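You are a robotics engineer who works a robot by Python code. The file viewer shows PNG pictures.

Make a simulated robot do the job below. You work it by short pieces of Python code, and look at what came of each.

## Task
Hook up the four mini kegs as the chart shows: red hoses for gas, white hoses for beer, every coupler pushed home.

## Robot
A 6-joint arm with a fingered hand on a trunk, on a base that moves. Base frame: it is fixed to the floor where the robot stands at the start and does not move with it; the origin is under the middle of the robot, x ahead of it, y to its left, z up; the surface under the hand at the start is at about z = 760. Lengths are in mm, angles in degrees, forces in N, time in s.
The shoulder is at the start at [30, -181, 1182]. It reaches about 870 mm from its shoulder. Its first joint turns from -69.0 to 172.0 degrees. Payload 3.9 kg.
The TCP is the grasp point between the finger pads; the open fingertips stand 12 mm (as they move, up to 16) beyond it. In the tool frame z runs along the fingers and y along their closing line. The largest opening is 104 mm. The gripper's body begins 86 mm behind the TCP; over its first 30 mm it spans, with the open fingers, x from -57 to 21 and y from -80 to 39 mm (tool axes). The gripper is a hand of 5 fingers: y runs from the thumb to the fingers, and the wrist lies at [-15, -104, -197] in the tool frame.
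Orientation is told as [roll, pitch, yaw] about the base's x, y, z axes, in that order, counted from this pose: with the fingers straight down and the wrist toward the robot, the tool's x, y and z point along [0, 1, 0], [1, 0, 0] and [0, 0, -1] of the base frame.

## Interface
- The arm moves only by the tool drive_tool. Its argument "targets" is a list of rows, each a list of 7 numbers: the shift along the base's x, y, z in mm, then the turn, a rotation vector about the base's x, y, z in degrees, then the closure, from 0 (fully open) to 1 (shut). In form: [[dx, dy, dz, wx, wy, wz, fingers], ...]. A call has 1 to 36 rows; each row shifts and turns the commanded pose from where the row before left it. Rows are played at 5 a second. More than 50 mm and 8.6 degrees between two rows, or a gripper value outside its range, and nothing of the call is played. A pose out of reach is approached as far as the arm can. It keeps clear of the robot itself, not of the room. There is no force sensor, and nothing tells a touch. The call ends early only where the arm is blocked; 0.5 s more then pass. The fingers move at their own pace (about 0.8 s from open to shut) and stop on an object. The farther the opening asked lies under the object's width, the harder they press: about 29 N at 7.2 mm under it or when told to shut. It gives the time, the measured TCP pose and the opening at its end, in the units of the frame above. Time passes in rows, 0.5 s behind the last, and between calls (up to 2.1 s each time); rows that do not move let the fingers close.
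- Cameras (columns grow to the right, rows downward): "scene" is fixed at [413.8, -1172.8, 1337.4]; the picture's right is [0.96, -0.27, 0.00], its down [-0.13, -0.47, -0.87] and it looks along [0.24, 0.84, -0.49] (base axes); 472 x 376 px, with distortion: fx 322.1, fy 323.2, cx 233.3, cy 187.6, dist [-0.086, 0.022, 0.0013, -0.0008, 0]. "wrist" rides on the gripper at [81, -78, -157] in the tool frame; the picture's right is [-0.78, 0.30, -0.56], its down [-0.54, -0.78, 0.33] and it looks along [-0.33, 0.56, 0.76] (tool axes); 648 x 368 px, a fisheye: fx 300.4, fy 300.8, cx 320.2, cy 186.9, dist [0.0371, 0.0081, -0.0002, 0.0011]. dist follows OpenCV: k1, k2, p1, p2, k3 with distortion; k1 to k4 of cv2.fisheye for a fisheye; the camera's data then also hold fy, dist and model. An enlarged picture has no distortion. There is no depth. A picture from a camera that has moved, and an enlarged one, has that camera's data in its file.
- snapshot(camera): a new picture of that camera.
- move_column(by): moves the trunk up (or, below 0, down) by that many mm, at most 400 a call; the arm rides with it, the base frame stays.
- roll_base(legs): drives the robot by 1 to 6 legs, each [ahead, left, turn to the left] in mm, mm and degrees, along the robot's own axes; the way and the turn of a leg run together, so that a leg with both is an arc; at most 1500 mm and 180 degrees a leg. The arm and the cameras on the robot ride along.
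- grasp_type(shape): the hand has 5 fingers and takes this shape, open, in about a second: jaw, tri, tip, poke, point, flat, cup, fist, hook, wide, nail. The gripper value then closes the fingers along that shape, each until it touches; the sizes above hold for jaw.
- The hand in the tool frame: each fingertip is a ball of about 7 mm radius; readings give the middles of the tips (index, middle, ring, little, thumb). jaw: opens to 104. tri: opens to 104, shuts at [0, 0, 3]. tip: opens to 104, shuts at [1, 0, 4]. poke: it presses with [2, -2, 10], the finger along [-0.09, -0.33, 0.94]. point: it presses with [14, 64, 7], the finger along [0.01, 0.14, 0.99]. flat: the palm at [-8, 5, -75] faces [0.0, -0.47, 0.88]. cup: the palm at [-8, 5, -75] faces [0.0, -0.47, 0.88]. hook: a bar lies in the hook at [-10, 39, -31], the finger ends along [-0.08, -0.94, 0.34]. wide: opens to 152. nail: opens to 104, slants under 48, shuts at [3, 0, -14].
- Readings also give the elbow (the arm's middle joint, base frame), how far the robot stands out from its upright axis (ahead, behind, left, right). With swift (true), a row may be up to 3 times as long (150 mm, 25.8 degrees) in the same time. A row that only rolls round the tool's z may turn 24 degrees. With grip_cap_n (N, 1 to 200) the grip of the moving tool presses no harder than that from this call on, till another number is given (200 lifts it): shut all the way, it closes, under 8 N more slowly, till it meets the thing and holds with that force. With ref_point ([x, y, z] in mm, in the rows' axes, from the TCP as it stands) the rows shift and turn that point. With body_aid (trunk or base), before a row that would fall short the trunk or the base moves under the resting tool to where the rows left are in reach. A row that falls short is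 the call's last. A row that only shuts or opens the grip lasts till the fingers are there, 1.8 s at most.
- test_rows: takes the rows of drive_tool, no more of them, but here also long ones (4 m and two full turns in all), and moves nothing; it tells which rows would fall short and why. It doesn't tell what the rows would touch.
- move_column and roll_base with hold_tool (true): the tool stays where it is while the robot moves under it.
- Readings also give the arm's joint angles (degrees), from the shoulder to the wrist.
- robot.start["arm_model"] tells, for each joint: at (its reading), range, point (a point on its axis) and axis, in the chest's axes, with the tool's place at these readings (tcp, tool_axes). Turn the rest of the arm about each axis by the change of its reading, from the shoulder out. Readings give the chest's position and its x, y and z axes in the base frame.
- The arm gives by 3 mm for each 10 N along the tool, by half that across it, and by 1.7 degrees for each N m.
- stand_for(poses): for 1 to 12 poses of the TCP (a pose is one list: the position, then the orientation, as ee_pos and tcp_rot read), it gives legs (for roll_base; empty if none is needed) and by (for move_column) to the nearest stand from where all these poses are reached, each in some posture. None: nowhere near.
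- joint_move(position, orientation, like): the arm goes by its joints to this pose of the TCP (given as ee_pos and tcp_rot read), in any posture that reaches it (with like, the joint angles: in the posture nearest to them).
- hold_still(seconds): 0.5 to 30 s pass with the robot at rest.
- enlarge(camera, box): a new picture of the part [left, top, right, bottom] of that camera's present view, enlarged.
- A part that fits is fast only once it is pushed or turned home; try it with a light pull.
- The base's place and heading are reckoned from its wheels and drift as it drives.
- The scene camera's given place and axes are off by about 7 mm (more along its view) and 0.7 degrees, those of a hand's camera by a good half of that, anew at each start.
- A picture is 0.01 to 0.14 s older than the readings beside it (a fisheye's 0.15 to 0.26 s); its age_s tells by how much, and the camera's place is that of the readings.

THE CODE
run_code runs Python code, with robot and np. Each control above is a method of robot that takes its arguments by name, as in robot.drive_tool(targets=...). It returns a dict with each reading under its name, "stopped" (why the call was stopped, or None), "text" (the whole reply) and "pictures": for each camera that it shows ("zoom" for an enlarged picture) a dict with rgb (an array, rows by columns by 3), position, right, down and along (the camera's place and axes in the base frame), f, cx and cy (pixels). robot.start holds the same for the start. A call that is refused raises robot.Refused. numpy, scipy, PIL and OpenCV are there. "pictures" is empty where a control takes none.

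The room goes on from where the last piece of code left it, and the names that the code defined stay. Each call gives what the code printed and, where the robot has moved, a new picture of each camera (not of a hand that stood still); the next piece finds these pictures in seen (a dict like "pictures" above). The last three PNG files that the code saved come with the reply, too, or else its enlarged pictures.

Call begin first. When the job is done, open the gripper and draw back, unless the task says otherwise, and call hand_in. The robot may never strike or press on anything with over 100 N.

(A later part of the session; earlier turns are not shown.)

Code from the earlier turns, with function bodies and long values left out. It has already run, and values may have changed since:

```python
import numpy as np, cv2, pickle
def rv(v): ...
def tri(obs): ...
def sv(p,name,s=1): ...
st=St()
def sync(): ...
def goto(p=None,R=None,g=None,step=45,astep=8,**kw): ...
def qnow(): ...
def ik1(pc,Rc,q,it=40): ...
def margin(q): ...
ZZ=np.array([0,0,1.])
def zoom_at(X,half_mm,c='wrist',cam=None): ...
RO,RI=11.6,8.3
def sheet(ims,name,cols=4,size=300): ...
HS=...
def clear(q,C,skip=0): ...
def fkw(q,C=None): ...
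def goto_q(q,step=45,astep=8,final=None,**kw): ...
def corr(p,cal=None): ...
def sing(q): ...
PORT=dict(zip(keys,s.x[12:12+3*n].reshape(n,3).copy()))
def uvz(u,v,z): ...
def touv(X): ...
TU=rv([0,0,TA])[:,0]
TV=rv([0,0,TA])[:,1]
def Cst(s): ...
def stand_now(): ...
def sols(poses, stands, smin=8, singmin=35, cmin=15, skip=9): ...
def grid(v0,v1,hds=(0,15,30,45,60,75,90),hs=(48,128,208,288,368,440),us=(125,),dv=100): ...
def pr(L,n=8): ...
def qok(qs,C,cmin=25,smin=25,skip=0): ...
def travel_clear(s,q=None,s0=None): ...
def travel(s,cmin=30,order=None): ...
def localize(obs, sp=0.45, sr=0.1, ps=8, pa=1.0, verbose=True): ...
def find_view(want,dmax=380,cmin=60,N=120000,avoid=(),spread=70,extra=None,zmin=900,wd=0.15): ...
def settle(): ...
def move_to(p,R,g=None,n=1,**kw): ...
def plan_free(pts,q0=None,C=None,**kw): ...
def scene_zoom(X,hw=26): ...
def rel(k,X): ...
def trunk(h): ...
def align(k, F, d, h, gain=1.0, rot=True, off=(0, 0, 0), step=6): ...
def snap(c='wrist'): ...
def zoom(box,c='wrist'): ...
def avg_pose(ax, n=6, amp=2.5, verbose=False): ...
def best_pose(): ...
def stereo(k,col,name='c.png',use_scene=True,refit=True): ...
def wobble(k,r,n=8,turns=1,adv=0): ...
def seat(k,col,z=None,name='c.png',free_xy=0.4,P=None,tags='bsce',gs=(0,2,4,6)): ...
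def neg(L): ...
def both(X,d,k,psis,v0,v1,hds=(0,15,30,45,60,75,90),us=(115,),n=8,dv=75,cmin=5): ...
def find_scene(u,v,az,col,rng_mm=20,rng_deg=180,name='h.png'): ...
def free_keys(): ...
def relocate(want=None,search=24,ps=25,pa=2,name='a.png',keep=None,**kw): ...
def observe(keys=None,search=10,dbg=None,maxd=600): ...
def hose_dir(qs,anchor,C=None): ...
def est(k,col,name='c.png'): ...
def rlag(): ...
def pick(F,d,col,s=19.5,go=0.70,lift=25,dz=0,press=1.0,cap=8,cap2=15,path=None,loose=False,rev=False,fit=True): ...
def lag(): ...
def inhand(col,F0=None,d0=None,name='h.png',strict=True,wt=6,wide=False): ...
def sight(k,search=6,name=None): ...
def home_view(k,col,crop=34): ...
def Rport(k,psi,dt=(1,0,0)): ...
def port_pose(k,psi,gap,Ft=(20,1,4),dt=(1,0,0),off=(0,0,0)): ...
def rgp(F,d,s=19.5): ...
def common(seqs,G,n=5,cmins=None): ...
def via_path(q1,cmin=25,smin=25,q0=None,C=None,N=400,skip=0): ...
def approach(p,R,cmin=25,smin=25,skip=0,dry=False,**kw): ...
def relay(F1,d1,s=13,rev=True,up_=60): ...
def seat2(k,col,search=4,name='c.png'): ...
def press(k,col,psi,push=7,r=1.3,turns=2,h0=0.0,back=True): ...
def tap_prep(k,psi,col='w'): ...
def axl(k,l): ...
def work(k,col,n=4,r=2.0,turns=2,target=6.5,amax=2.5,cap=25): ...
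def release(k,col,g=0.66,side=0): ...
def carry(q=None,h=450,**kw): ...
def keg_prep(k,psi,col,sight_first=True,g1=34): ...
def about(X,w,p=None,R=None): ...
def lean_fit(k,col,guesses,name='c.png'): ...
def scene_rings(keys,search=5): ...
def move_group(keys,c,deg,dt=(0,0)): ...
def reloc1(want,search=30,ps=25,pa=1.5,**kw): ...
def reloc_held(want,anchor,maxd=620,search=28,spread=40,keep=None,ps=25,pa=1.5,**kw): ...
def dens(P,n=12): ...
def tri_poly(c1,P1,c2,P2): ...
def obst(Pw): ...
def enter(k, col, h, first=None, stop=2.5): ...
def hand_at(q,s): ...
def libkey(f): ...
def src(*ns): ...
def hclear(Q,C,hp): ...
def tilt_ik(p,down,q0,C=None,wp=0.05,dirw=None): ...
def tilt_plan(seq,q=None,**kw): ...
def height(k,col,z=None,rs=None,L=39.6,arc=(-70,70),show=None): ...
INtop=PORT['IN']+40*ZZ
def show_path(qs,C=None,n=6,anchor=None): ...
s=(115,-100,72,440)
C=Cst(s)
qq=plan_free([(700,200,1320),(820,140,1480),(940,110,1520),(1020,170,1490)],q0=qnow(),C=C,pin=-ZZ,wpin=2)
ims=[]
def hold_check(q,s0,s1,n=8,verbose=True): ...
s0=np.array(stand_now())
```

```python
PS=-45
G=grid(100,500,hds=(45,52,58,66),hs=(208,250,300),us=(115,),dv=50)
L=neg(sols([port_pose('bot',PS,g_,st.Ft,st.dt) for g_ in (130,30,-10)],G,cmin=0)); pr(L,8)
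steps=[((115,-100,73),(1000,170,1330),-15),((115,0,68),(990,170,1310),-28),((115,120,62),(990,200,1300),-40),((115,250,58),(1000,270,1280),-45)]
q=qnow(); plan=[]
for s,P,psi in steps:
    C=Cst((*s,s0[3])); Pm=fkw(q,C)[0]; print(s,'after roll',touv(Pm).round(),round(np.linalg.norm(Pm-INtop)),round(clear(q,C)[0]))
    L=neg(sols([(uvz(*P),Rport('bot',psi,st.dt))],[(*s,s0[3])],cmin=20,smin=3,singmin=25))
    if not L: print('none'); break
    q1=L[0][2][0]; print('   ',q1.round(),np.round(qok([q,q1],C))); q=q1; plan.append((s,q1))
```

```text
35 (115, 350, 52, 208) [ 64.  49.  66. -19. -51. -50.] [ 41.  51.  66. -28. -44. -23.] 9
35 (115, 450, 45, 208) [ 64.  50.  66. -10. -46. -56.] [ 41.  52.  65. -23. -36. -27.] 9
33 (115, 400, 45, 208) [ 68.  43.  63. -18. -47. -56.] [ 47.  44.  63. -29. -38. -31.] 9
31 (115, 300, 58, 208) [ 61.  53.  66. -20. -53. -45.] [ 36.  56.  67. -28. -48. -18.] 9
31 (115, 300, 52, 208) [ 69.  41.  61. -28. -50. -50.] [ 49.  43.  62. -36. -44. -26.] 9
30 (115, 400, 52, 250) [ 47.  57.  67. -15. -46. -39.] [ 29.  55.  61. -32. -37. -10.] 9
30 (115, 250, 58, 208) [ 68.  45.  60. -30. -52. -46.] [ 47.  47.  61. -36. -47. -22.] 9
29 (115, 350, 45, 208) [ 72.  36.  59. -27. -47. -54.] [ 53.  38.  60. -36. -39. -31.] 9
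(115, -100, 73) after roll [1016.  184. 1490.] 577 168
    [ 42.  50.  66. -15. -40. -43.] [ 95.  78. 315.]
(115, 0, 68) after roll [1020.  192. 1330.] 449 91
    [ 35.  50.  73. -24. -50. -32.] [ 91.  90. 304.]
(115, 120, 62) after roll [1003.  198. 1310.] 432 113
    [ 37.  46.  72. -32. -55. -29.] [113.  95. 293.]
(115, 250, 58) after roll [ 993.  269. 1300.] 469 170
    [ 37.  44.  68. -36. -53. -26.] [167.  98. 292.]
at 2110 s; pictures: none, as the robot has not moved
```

```python
ims=[]
for i,(s,q) in enumerate(plan):
    if i: travel(s)
    sync(); goto_q(q,step=20,astep=4); print(touv(st.p).round(),st.r['finger_gap'])
travel((115,330,53)); settle(); print(touv(st.p).round()); inhand('r'); sv(zoom([200,0,370,170],'scene')['rgb'],'a.png')
for want in (['bot','LG','SG'],['bot','LG'],['bot']):
    for sp in (25,35,50):
        q=find_view(want,dmax=420,spread=sp,zmin=1100,wd=0.05)
        if q is not None:
            P,R=fkw(q); print(want,sp,q.round().tolist(),touv(P).round(),(R.T@np.array([TU,TV,ZZ]).T).round(1).tolist(),round(np.linalg.norm(P-INtop)))
```

```text
[1006.  167. 1327.] 14.5
stand [116.   2.  68. 439.] move_first 91
[ 999.  165. 1308.] 14.5
stand [114. 115.  62. 439.] move_first 109
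[ 997.  192. 1297.] 14.5
stand [118. 250.  58. 439.] move_first 119
[1006.  273. 1279.] 14.5
stand [115. 332.  53. 439.] move_first 168
[1003.  273. 1278.]
inhand F [21.51  1.75  4.72] tip [35.01  1.57  4.52] tilt -0.9 yaw -0.7 (92, 84, 0.066) gap 14.5
['bot', 'LG', 'SG'] 25 [35.0, 41.0, 68.0, -17.0, -69.0, -32.0] [ 967.  272. 1149.] [[-0.4, 0.1, -0.9], [0.8, 0.6, -0.3], [0.5, -0.8, -0.4]] 381
['bot', 'LG', 'SG'] 35 [41.0, 40.0, 53.0, -33.0, -73.0, -26.0] [ 963.  216. 1154.] [[-0.4, 0.1, -0.9], [0.9, 0.3, -0.3], [0.3, -0.9, -0.2]] 335
['bot', 'LG', 'SG'] 50 [39.0, 43.0, 61.0, -22.0, -76.0, -26.0] [ 959.  223. 1158.] [[-0.4, 0.2, -0.9], [0.9, 0.4, -0.3], [0.3, -0.9, -0.4]] 341
['bot', 'LG'] 25 [37.0, 38.0, 64.0, -31.0, -67.0, 1.0] [ 969.  292. 1162.] [[-0.1, 0.5, -0.8], [0.9, 0.4, 0.2], [0.4, -0.7, -0.5]] 404
['bot', 'LG'] 35 [32.0, 45.0, 63.0, -23.0, -73.0, 1.0] [ 958.  212. 1131.] [[-0.1, 0.5, -0.8], [1.0, 0.3, 0.0], [0.3, -0.8, -0.5]] 319
['bot', 'LG'] 50 [31.0, 45.0, 68.0, -20.0, -74.0, -28.0] [ 955.  218. 1154.] [[-0.4, 0.1, -0.9], [0.8, 0.5, -0.3], [0.4, -0.9, -0.3]] 334
['bot'] 25 [35.0, 45.0, 66.0, -32.0, -55.0, -21.0] [1001.  258. 1242.] [[-0.1, 0.1, -1.0], [0.8, 0.6, -0.0], [0.6, -0.8, -0.1]] 427
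['bot'] 35 [35.0, 43.0, 67.0, -38.0, -50.0, -23.0] [ 999.  290. 1265.] [[-0.0, 0.0, -1.0], [0.7, 0.7, 0.0], [0.7, -0.7, -0.0]] 464
['bot'] 50 [33.0, 42.0, 63.0, -30.0, -52.0, -39.0] [1003.  277. 1190.] [[-0.2, -0.2, -1.0], [0.7, 0.6, -0.3], [0.7, -0.7, -0.0]] 414
at 2126 s; pictures: scene, wrist, h.png, a.png
```

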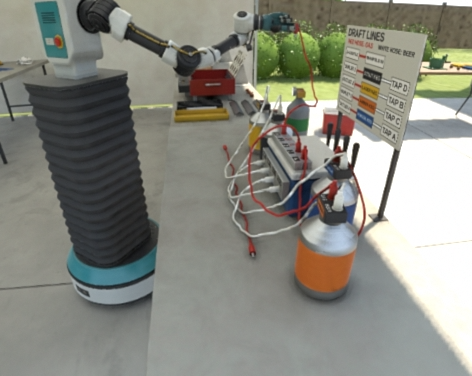

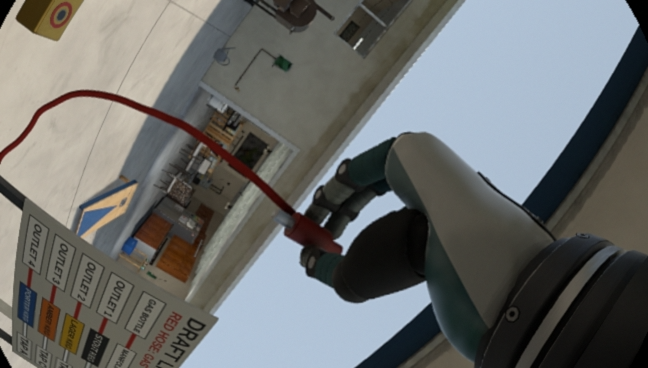

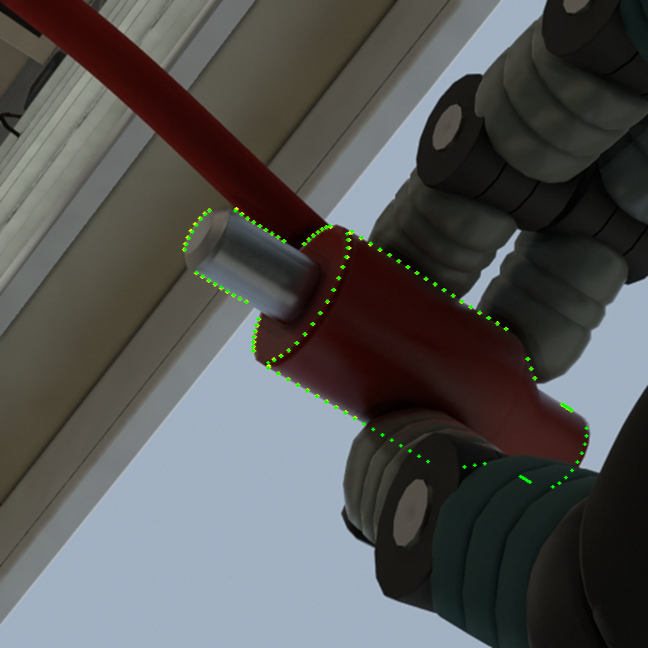

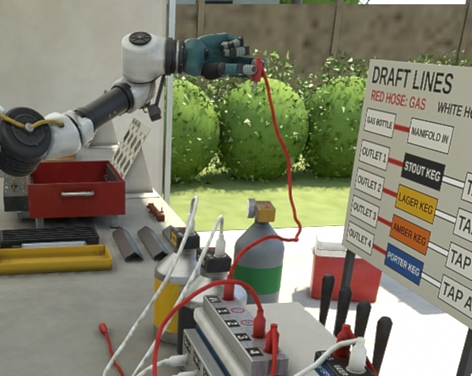

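```python
sync(); goto_q(np.array([35,41,68,-17,-69,-32.]),step=15,astep=4); relocate(search=28); print(np.round(stand_now()))
cA=corr(snap()); zA=corr(zoom_at(PORT['bot'],60,cam=cA)); sv(zA['rgb'],'b.png')
```

```text
loc [['bot', 'LG']] shift [4.75 4.35 0.  ] dyaw 0.02 maxres 0.8
[112. 327.  53. 439.]
at 2129 s; pictures: scene, wrist, a.png, b.png
```

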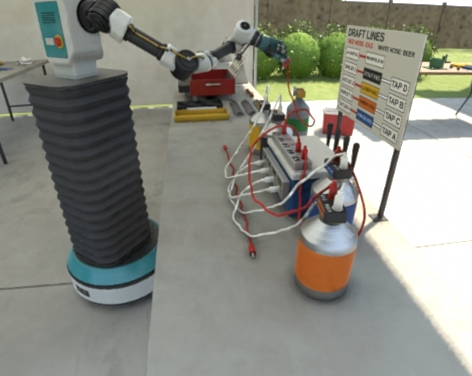

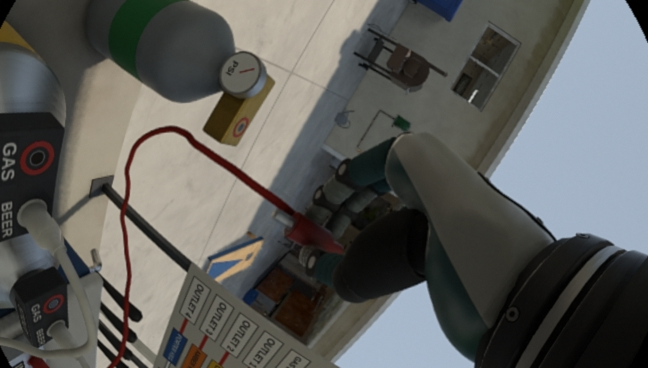

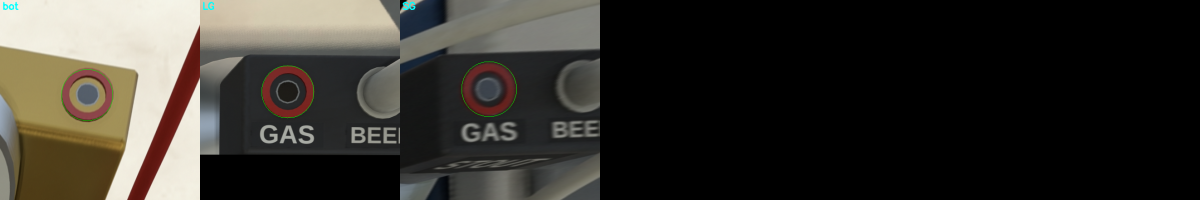

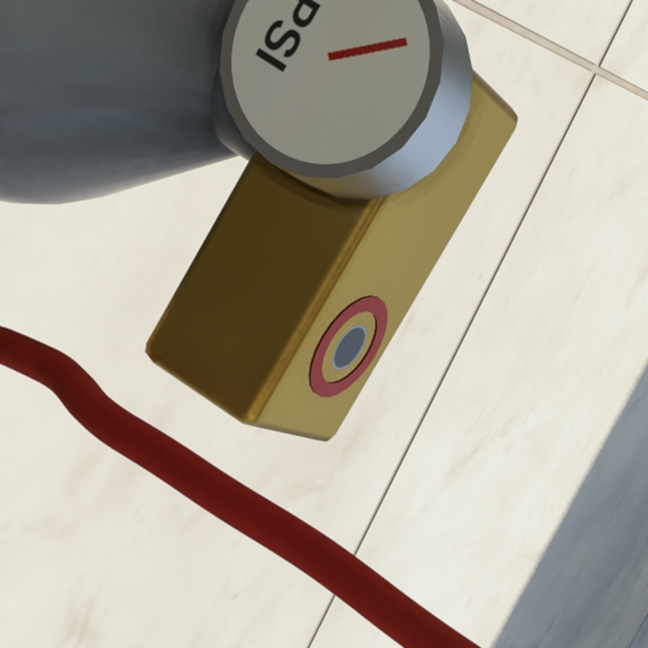

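```python
k='bot'; OFF=-28*TV
p,R=port_pose(k,PS,150,st.Ft,st.dt,off=OFF-30*TU); approach(p,R,step=20,astep=4); trunk(215); print(qnow().round())
move_to(*port_pose(k,PS,125,st.Ft,st.dt,off=OFF),step=12); settle(); f,im=sight(k); print(f and {a:f[a] for a in ('rms','n','rad')})
if f and f['rms']<0.15 and f['n']>70 and abs(f['rad']-RO)<0.6: st.obs=st.obs+[[f]]; localize(st.obs,ps=5,pa=.5)
inhand('r',name=None)
move_to(*port_pose(k,PS,70,st.Ft,st.dt,off=OFF),step=12); move_to(*port_pose(k,PS,30,st.Ft,st.dt,off=OFF),step=8); ims=[zoom([265,60,335,130],'scene')['rgb']]
move_to(*port_pose(k,PS,28,st.Ft,st.dt),step=6); avg_pose(ZZ,6); settle(); ims.append(zoom([265,60,335,130],'scene')['rgb'])
F,d=stereo(k,'r',name='c1.png'); sheet(ims,'a.png',cols=2,size=600)
```

```text
[ 55.  55.  77. -16. -57. -46.]
bot ring at [0.31 0.52 0.  ] across ray [0.12 0.55 0.07] rad 11.85 rms 0.14 84 0.43
{'rms': np.float64(0.13778468353273823), 'n': 84, 'rad': np.float64(11.845054334509562)}
loc [['bot', 'LG'], ['bot']] shift [0.05 0.27 0.  ] dyaw 0.03 maxres 0.9
inhand F [21.24  1.86  5.13] tip [34.74  1.63  4.89] tilt -1.0 yaw -1.0 (92, 82, 0.045) gap 14.5
inhand F [21.1   2.02  5.6 ] tip [34.6   1.81  5.49] tilt -0.4 yaw -0.9 (92, 83, 0.048) gap 14.5
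scene fit (67, 53, 0.1) views 88 depth change -0.5 scene lateral 0.44
  tip [-1.68 -1.36 14.82] face [-1.47 -1.33 28.02] axis off [-0.09  0.93  0.  ] Ft [21.25  1.81  5.2 ] dt [ 1.   -0.03 -0.03]
at 2150 s; pictures: scene, wrist, c1.png, a.png
```

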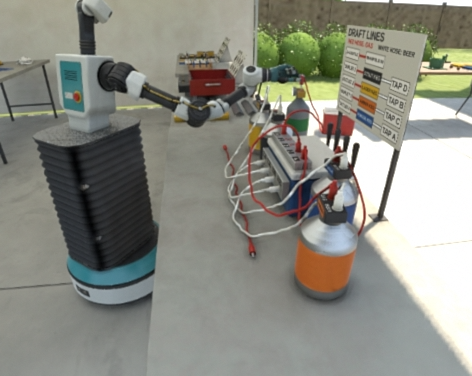

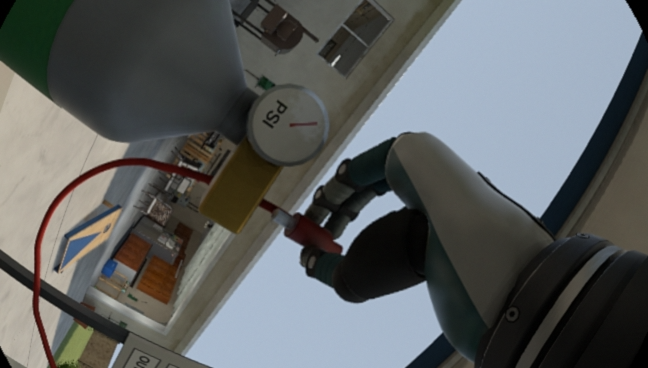

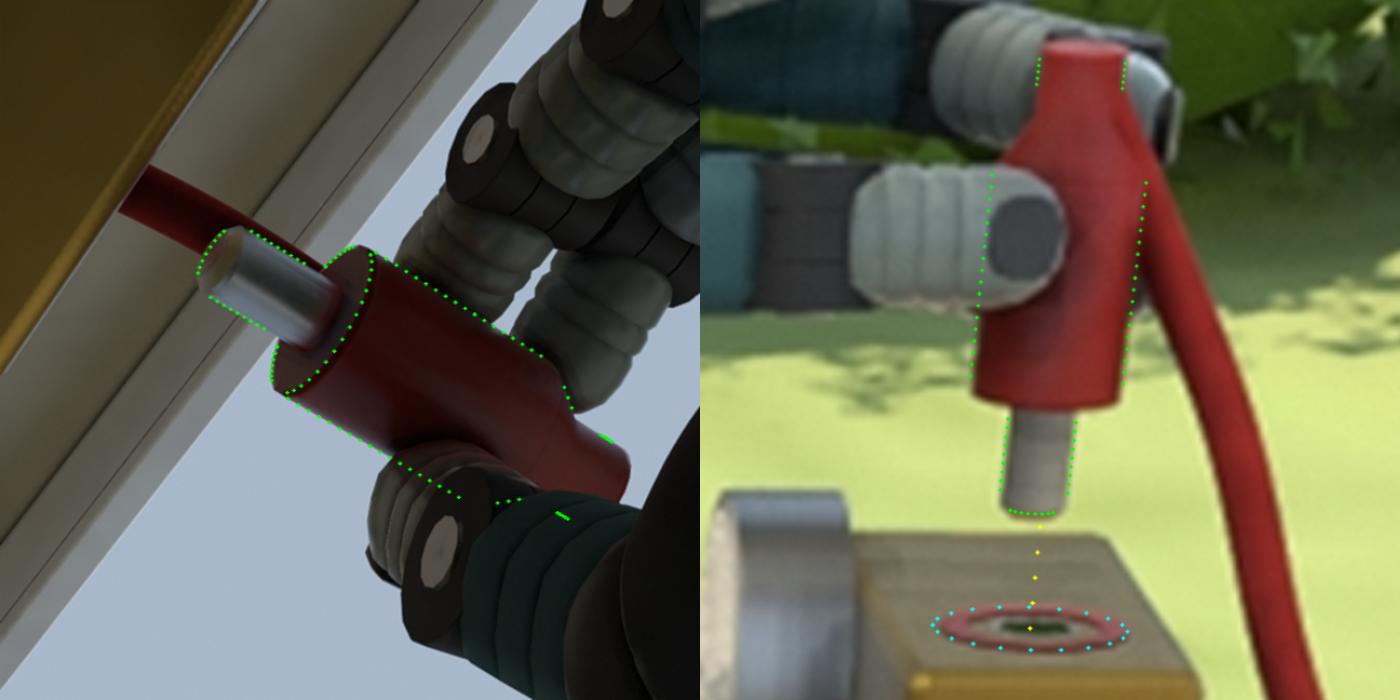

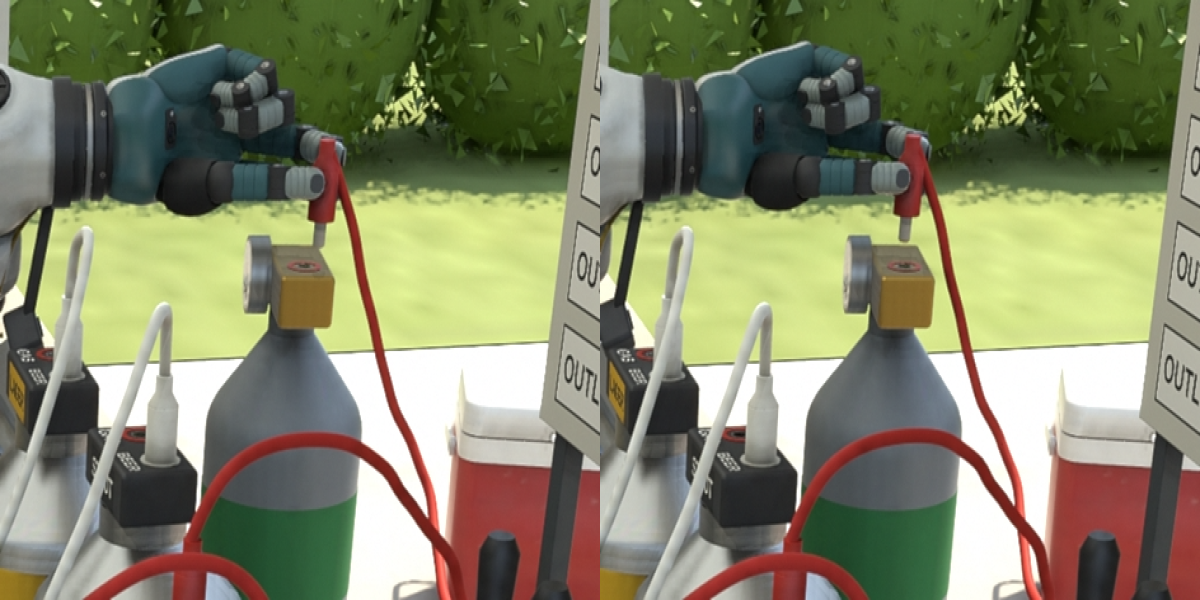

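```python
align(k,F,d,9,gain=.9); F,d=stereo(k,'r',name='c1.png'); align(k,F,d,2.8,gain=.8); snap(); F,d=est(k,'r')
X=st.p+HS[:,:3]@st.R.T; print({n:round(float((v-HS[:,3])[9:].min())) for n,v in obst(X).items()})
```

```text
inhand F [21.16  1.96  5.46] tip [34.66  1.73  5.32] tilt -0.6 yaw -1.0 (92, 82, 0.042) gap 14.5
scene fit (68, 46, 0.079) views 89 depth change -0.3 scene lateral 0.25
  tip [-0.08 -0.15  9.01] face [-0.12 -0.14 22.21] axis off [-0.06 -0.19  0.  ] Ft [21.25  1.84  5.23] dt [ 1.   -0.02 -0.02]
model tip [-0.02 -0.03  2.8 ] scene tip [-0.33 -0.07  2.09] (67, 48, 0.095) lag [ 0.49 -0.53  0.38]
{'table': 178, 'L': 43, 'S': 182, 'P': 650, 'A': 828, 'bot': 23, 'cooler': 334, 'handles': 340, 'chart': 200, 'plugs': 81, 'hoses': 99}
at 2152 s; pictures: scene, wrist, c1.png, c.png
```

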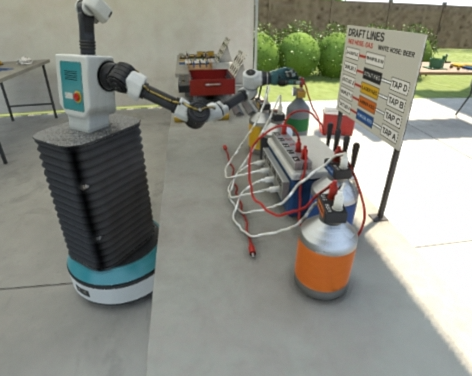

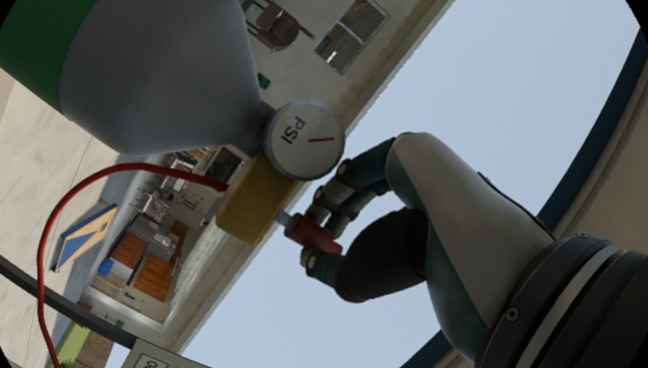

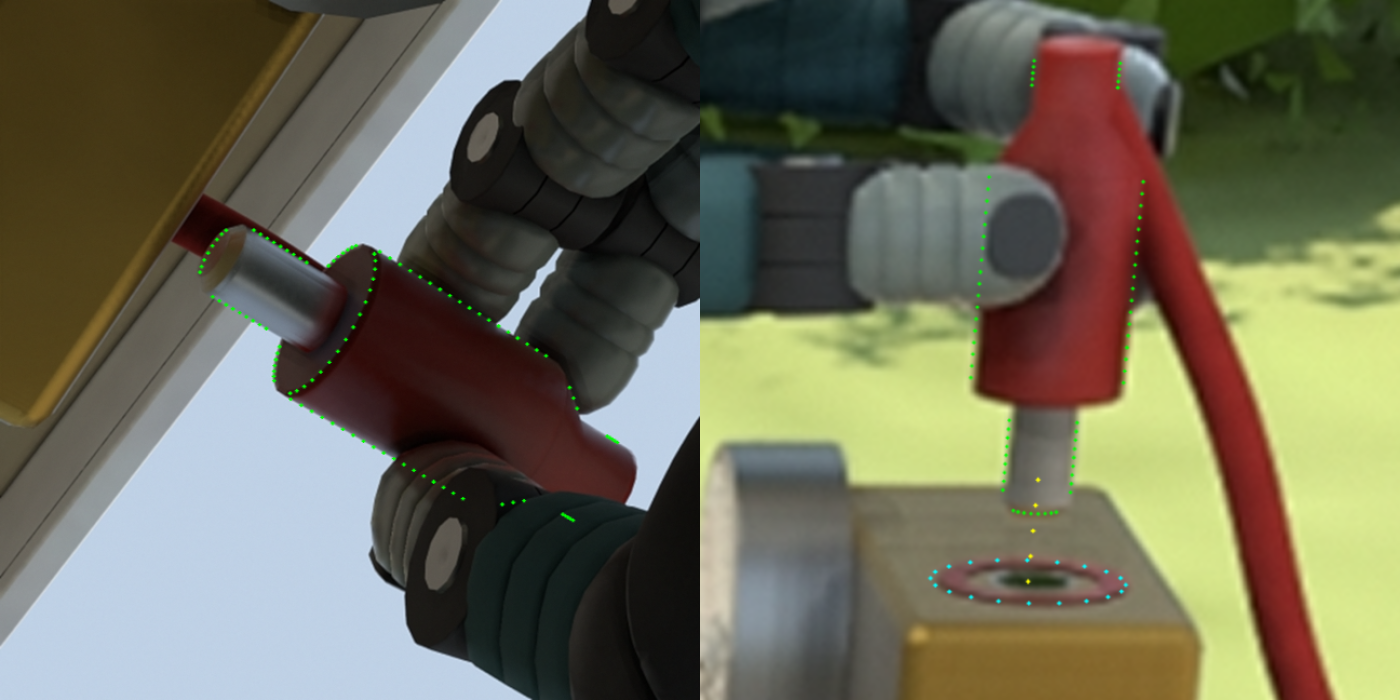

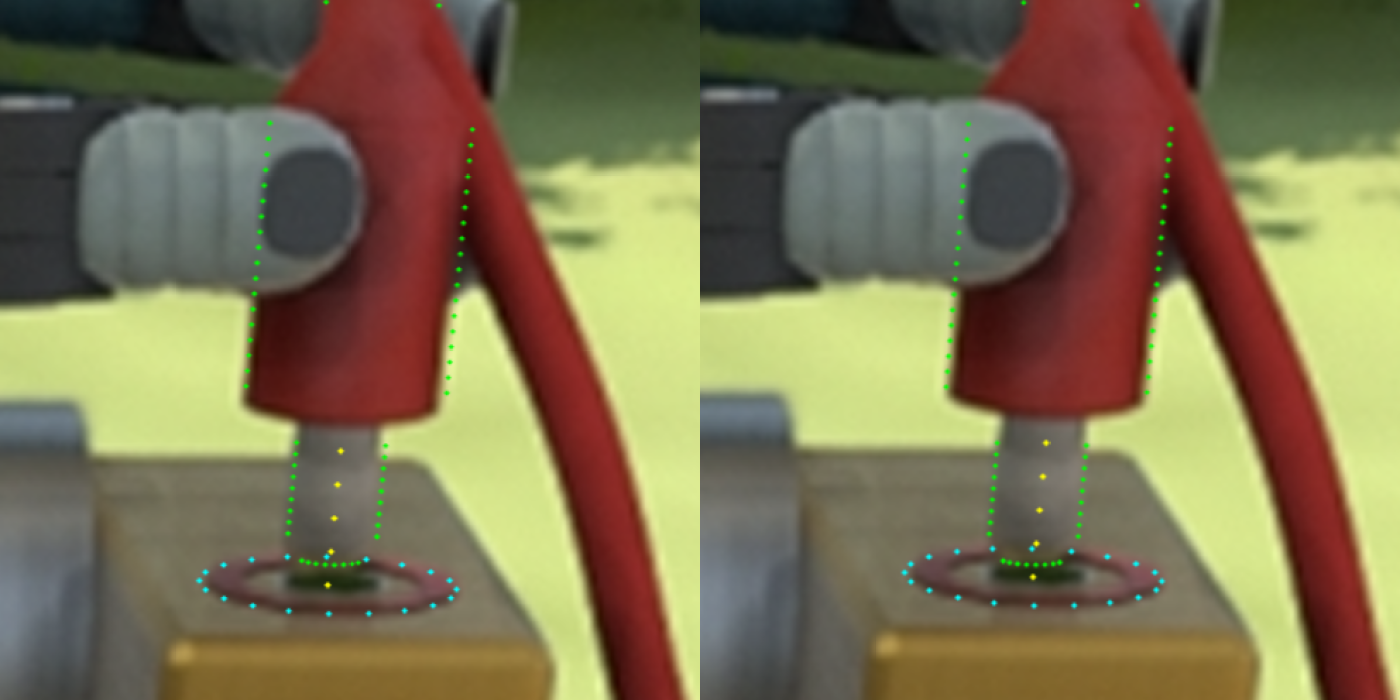

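```python
goto(st.cp+0.6*TU)
ims=enter(k,'r',2.4)
if st.ok: ims+=work(k,'r',n=4,r=1.5,turns=1,target=6.0)
ims.append(zoom([230,110,400,280])['rgb'])
sheet(ims,'a.png',cols=3,size=450)
```

```text
in 0.7 [1.21 0.6  0.6 ] 14.5
in 3.2 [ 0.07 -0.9   1.19] 14.5
in 5.7 [ 0.19 -0.29  1.56] 14.4
in 8.2 [ 0.12 -0.28  1.42] 14.4
adv 2.5 [-0.2  -0.14  1.42] [-0.07 -0.24  0.08] 11.7
adv 2.5 [-0.19  0.08  3.75] [-0.09 -0.22  0.11] 12.1
adv 2.3 [-0.33  0.01  4.07] [-0.08 -0.52  0.05] 12.2
adv 1.9 [0.92 0.43 6.02] [ 0.02 -0.61  0.01] 12.3
at 2165 s; pictures: scene, wrist, a.png
```

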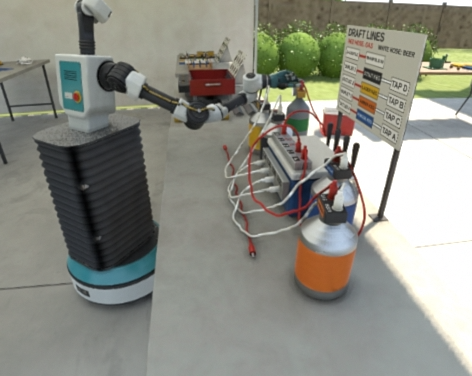

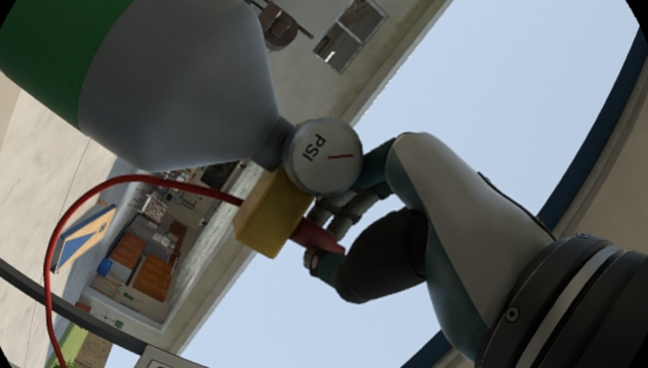

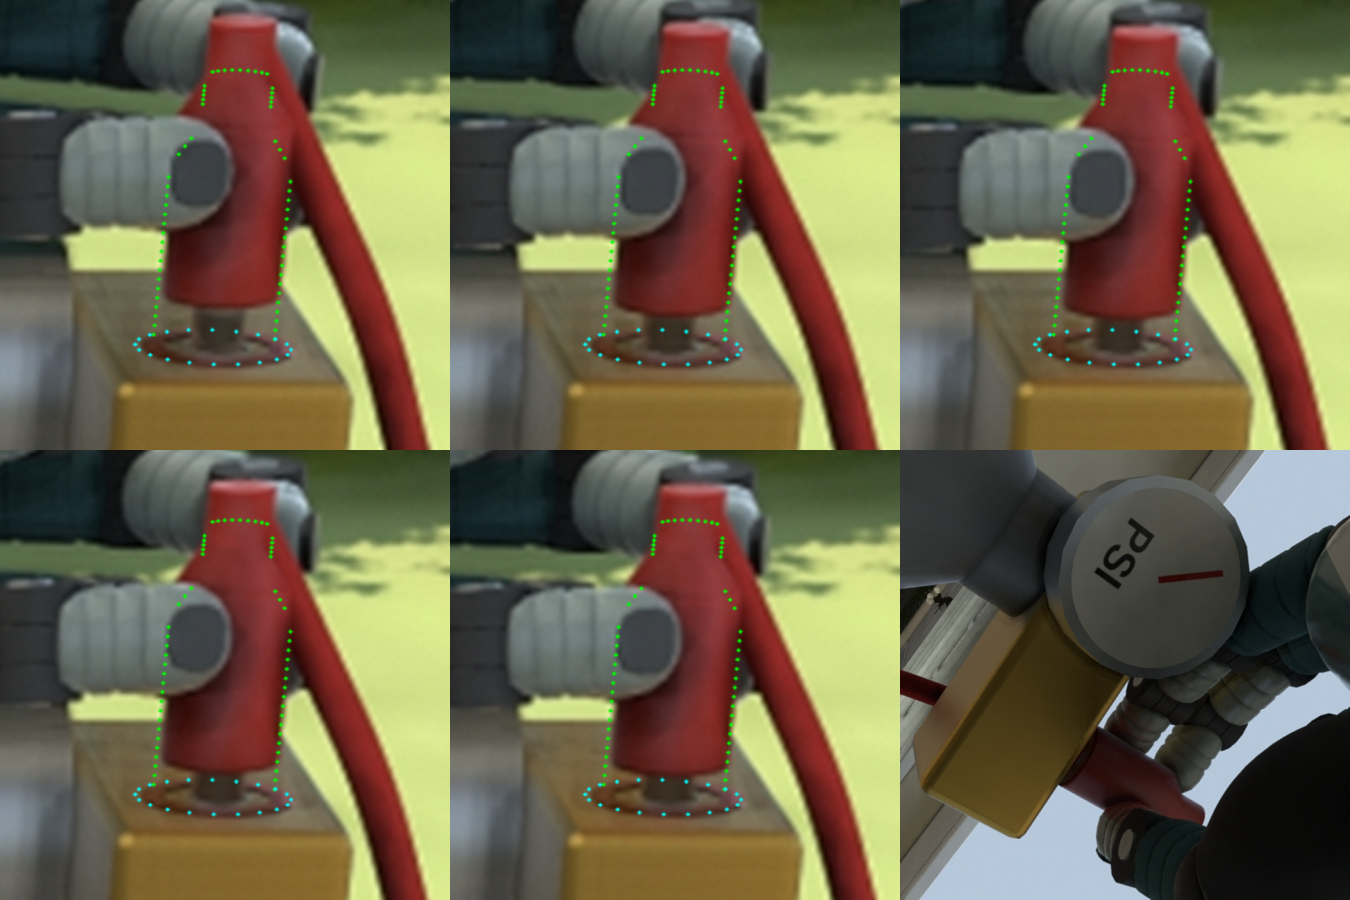

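```python
cA=corr(snap()); zA=corr(zoom_at(PORT['bot']+30*TV-10*TU,55,cam=cA)); zS=scene_zoom(PORT['bot']+20*TV-20*TU,16)
sv(zA['rgb'],'a.png'); sv(zS['rgb'],'b.png'); print(zA['rgb'].shape,zS['rgb'].shape,st.r['fingertips'])
```

```text
(648, 648, 3) (376, 472, 3) [[6.3, 13.6, 3.9], [-10.8, 13.2, 3.9], [-24.7, -3.5, -66.8], [-37.1, -6.4, -70.0], [-0.8, -11.4, 1.6]]
at 2165 s; pictures: a.png, b.png
```

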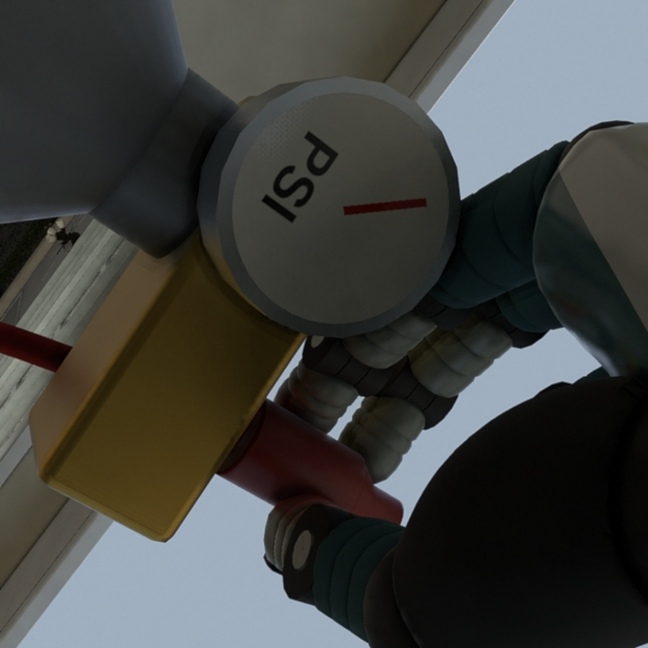

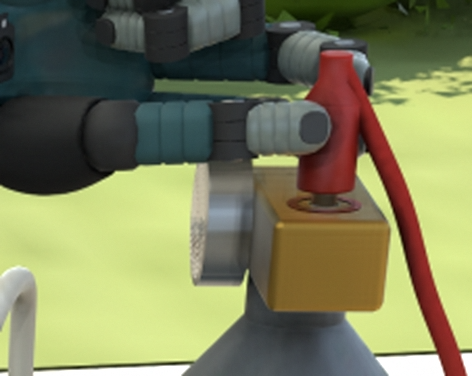

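```python
X,e=tri([(zA,np.array([339,208.])),(zS,np.array([198,222.]))]); print(rel('bot',X),e)
r=np.linalg.norm(X-zA['position'])*128/zA['f']; print('radius',r)
for du in (0,7,15):
    T=X+r*ZZ+du*TU; print(du,rel('bot',T).round(1),'tool',(st.R.T@(T-st.p)).round(1))
```

```text
[-23.07  48.95 -15.66] [0.16, 0.16]
radius 20.54735279257445
0 [-23.1  48.9   4.9] tool [ 17.4  18.9 -46.4]
7 [-16.1  48.9   4.9] tool [ 17.7  23.8 -41.5]
15 [-8.1 48.9  4.9] tool [ 18.1  29.4 -35.8]
at 2165 s; pictures: none, as the robot has not moved
```

```python
goto(st.cp+3.5*ZZ)
c=st.cp+st.cR@st.Ft; dR=rv([0,0,-7.]); pn=c+dR@(st.cp-c); Rn=dR@st.cR
pr(neg(sols([(pn,Rn)],[stand_now()],cmin=-30,smin=3)))
goto(pn,Rn,step=3,astep=1.2); st.l=lag(); print(st.l)
ims=work(k,'r',n=7,r=1.7,turns=1,target=7.0)
ims.append(zoom([230,110,400,280])['rgb'])
sheet(ims,'a.png',cols=4,size=350)
```

```text
24 (112, 328, 53, 215) [ 50.  44.  54. -48. -44. -15.] [ 50.  44.  54. -48. -44. -15.] 16
[0.15 1.18 2.84]
adv 2.5 [-0.8   0.16  5.01] [-0.11 -0.53  0.12] 11.8
adv 2.0 [-0.29  1.53  7.02] [ 0.01 -0.66  0.22] 11.8
adv 0.0 [-0.26  1.7   6.47] [ 0.11 -0.62 -0.01] 11.8
adv 0.5 [0.21 1.43 7.05] [ 0.13 -0.79 -0.05] 11.8
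adv 0.0 [0.18 1.24 6.77] [ 0.18 -0.76 -0.05] 11.8
adv 0.2 [0.38 1.1  4.74] [ 0.18 -0.63 -0.15] 11.7
adv 2.3 [-0.41  0.99  7.01] [ 0.4  -0.81 -0.16] 11.8
at 2183 s; pictures: scene, wrist, a.png
```

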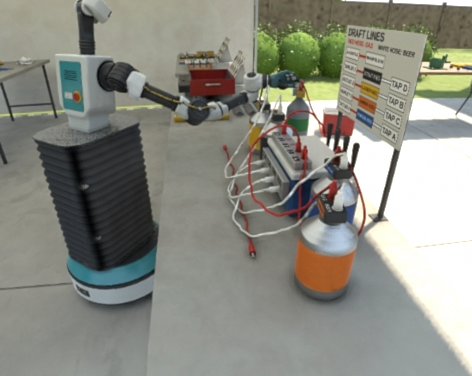

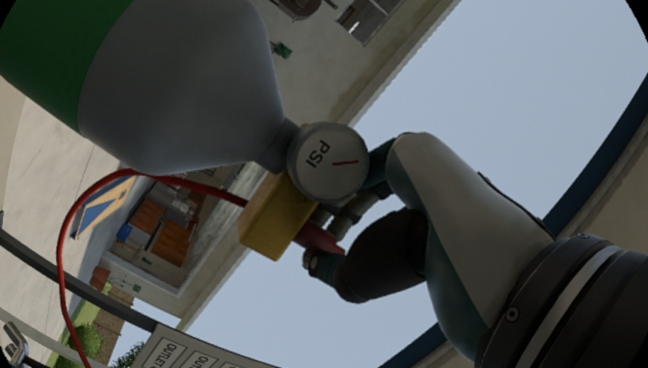

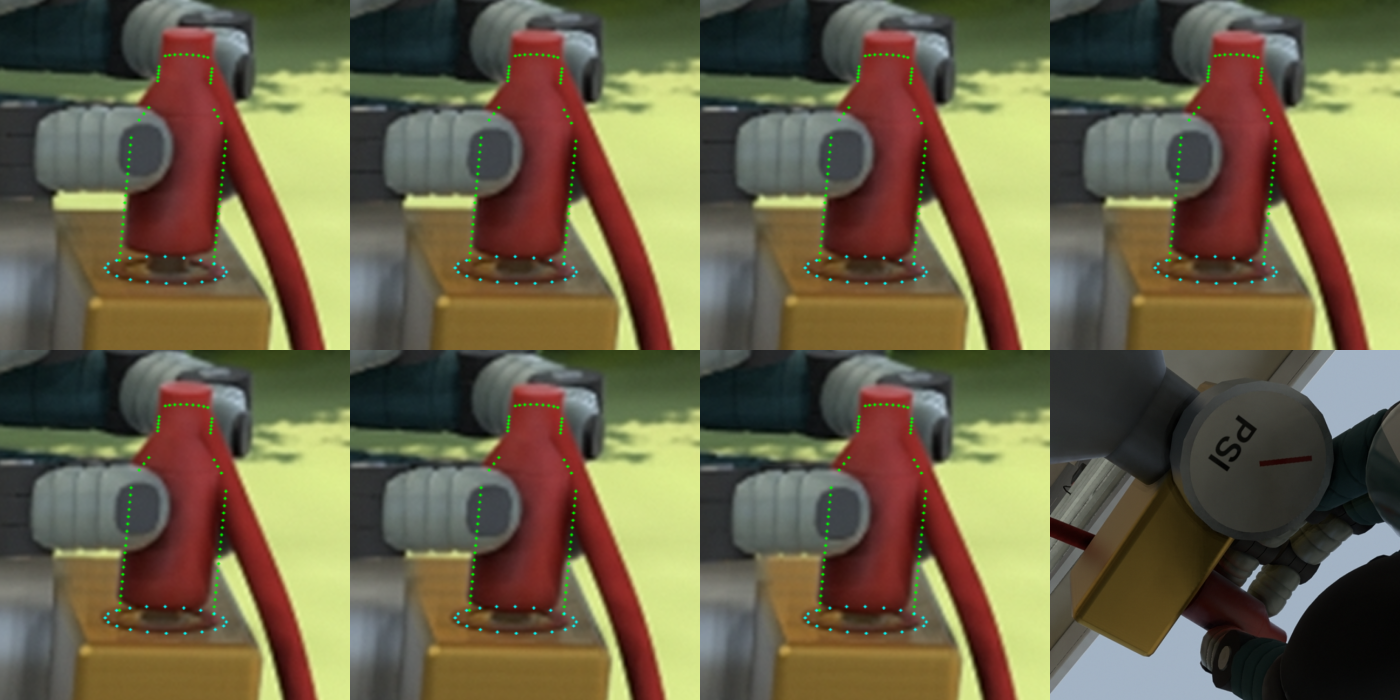

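```python
goto(st.cp+6.5*ZZ,step=2); settle(); print(lag(), rlag(), st.r['fingertips'])
X=seat2('bot','r')
```

```text
[-0.36  1.54  2.7 ] [ 0.18 -0.49 -0.2 ] [[6.8, 13.5, 3.7], [-7.4, 13.0, 2.5], [-24.7, -3.5, -66.8], [-37.1, -6.4, -70.0], [0.6, -11.7, 2.4]]
ring [-1.01  0.76  0.  ] 50 0.076
bot face [-0.01  0.01  3.19] lean [0.33 0.64 0.  ] (54, 37, 0.083)
at 2185 s; pictures: scene, wrist, c.png
```

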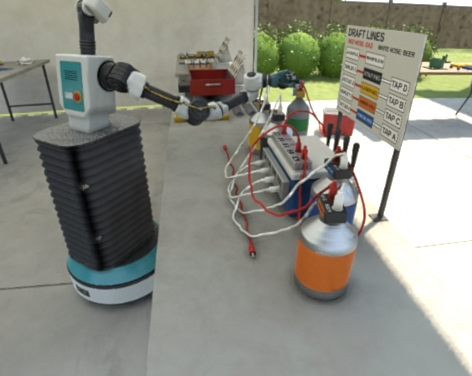

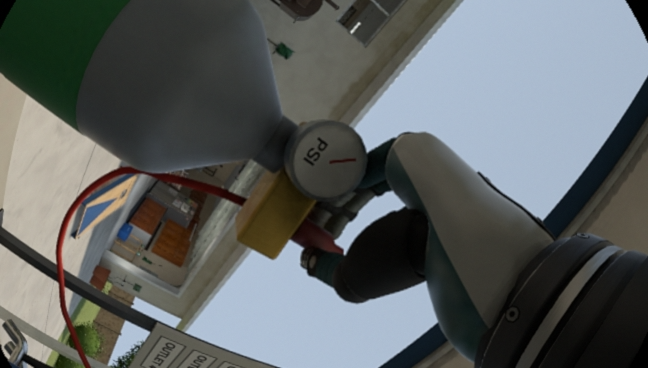

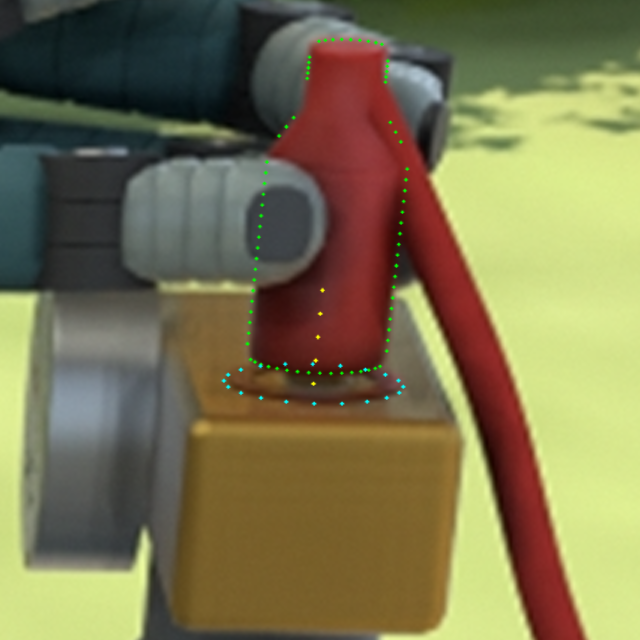

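```python
goto(st.cp+2*ZZ); goto(g=0.72); settle(); print(lag(),rlag())
goto(st.cp+14*ZZ-6*st.R[:,2],step=5); goto(st.cp+25*ZZ-35*st.R[:,2],step=8); settle()
X=seat2('bot','r'); sv(zoom([265,60,335,150],'scene')['rgb'],'a.png')
```

```text
[ 0.13 -0.02  2.16] [ 0.05 -0.39 -0.23]
ring [-0.7   1.04  0.  ] 50 0.07
bot face [ 0.04 -0.01  3.45] lean [0.16 0.57 0.  ] (61, 44, 0.092)
at 2191 s; pictures: scene, wrist, c.png, a.png
```

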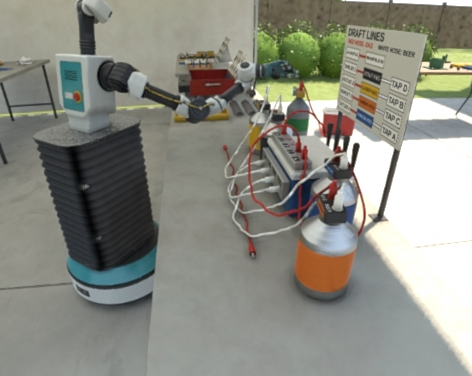

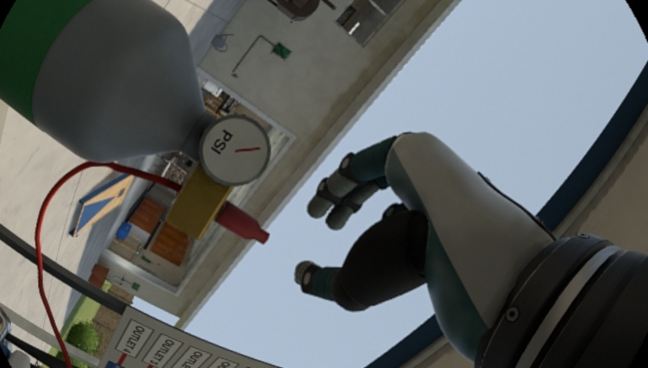

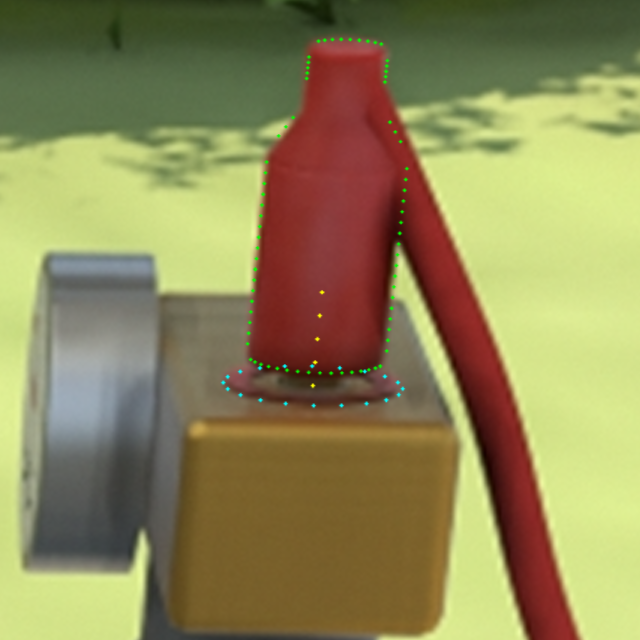

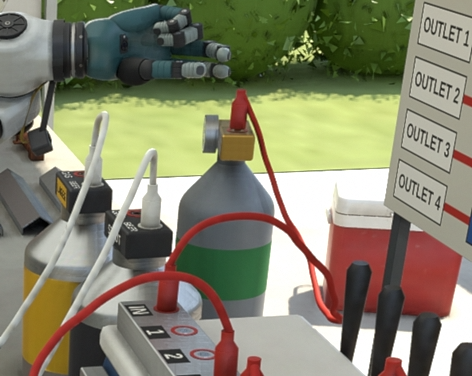

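```python
move_group(['bot'],(0,0),0,(-0.7,0.8))
F,d=lean_fit('bot','r',[(0,0,3.3)],name='a.png')
```

```text
face [0.36 0.05 3.46] top leans (deg u,v) [-0.56 -1.53] (122, 88, 0.086) in tool [59.6   0.32 44.43] [ 1.   -0.01 -0.05]
at 2191 s; pictures: a.png
```

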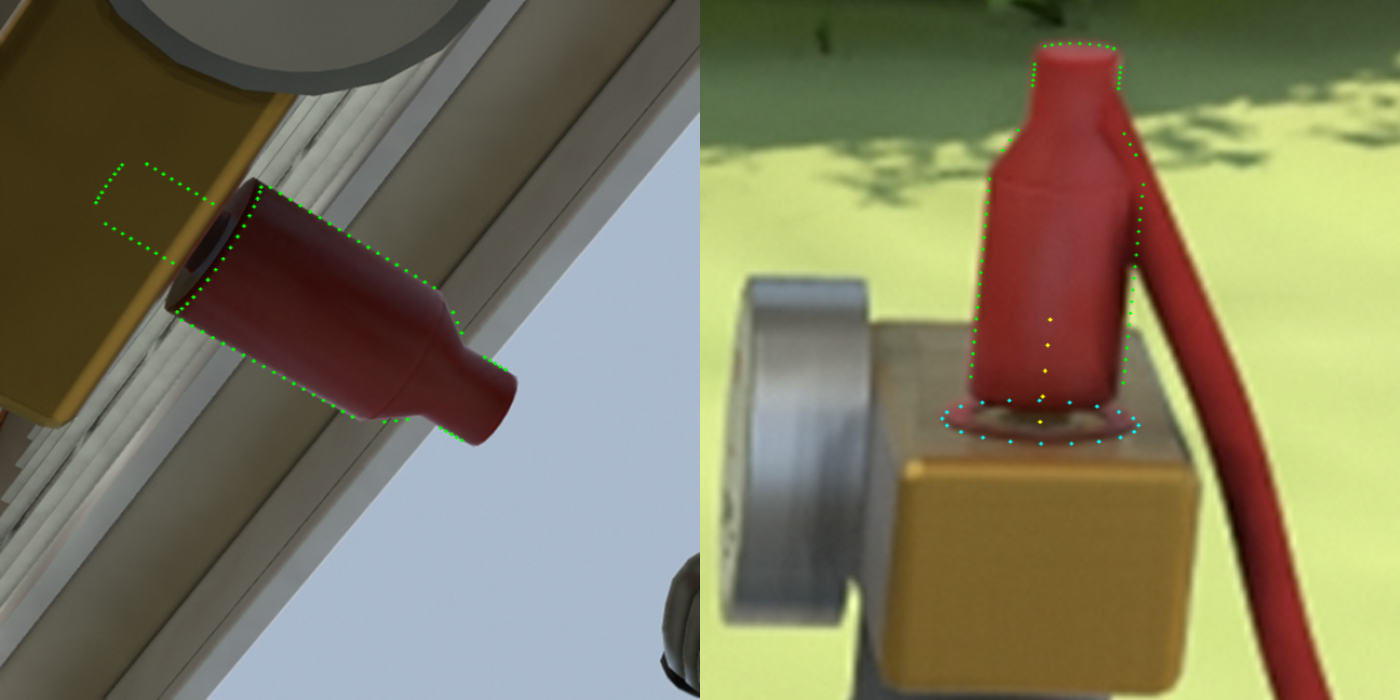

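```python
goto(st.cp+15*ZZ)
im=press('bot','r',-45,push=7,r=1.0,turns=1,h0=3.4,back=False); sv(im,'a.png'); sv(zoom([230,110,400,280])['rgb'],'b.png')
```

```text
touch [-0.16  0.2   1.06]
press [-1.28  0.06  4.48]
press [-1.27 -0.01  6.71]
after wobble [-1.06  1.71  5.13]
at 2208 s; pictures: scene, wrist, a.png, b.png
```

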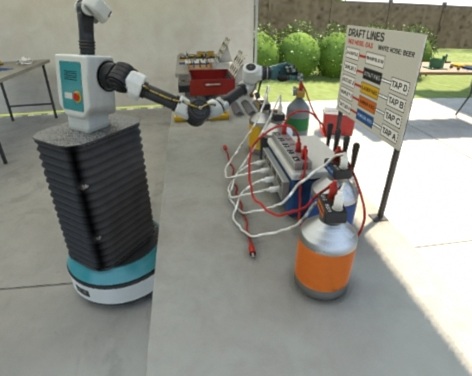

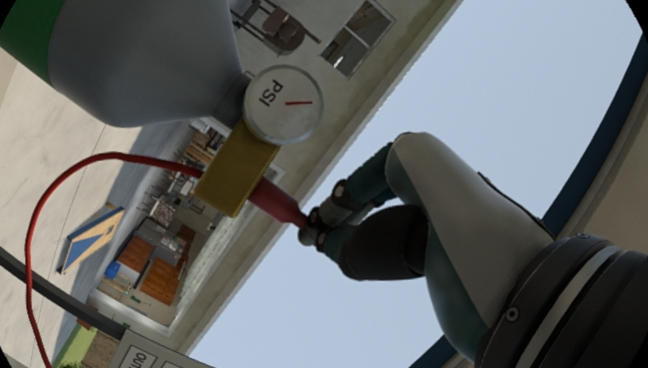

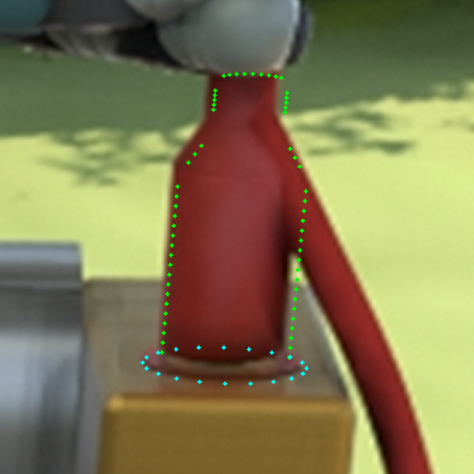

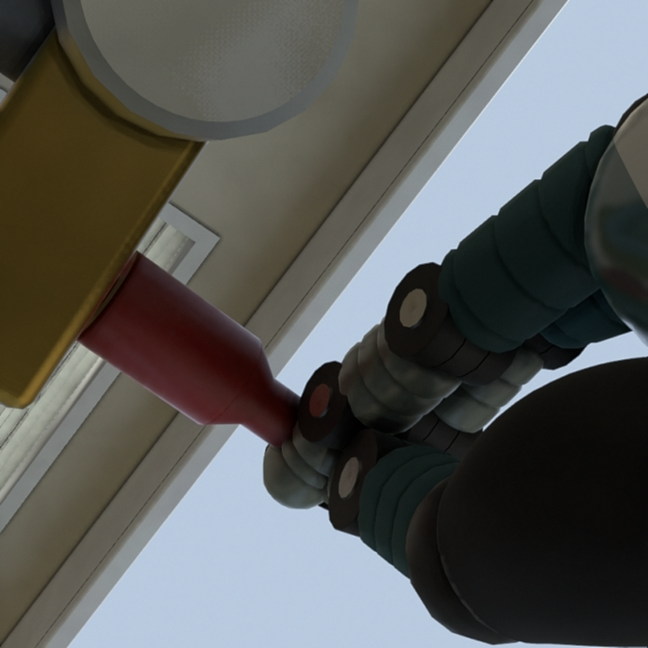

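```python
goto(st.cp+0.9*TU-0.9*TV); st.l=lag()
ims=work(k,'r',n=4,r=1.1,turns=1,target=7.2,cap=0); sheet(ims,'a.png',cols=4,size=350)
```

```text
adv 2.5 [-1.5   0.53  1.91] [-0.03 -0.12  0.15] 0.0
adv 2.5 [-2.64 -0.23  2.77] [-0.03 -0.01  0.19] 0.0
adv 2.5 [-1.84  1.03  2.14] [-0.01 -0.02  0.01] 0.0
adv 2.5 [-0.42  0.01  2.36] [-0.03 -0.04 -0.02] 0.0
at 2221 s; pictures: scene, wrist, a.png
```

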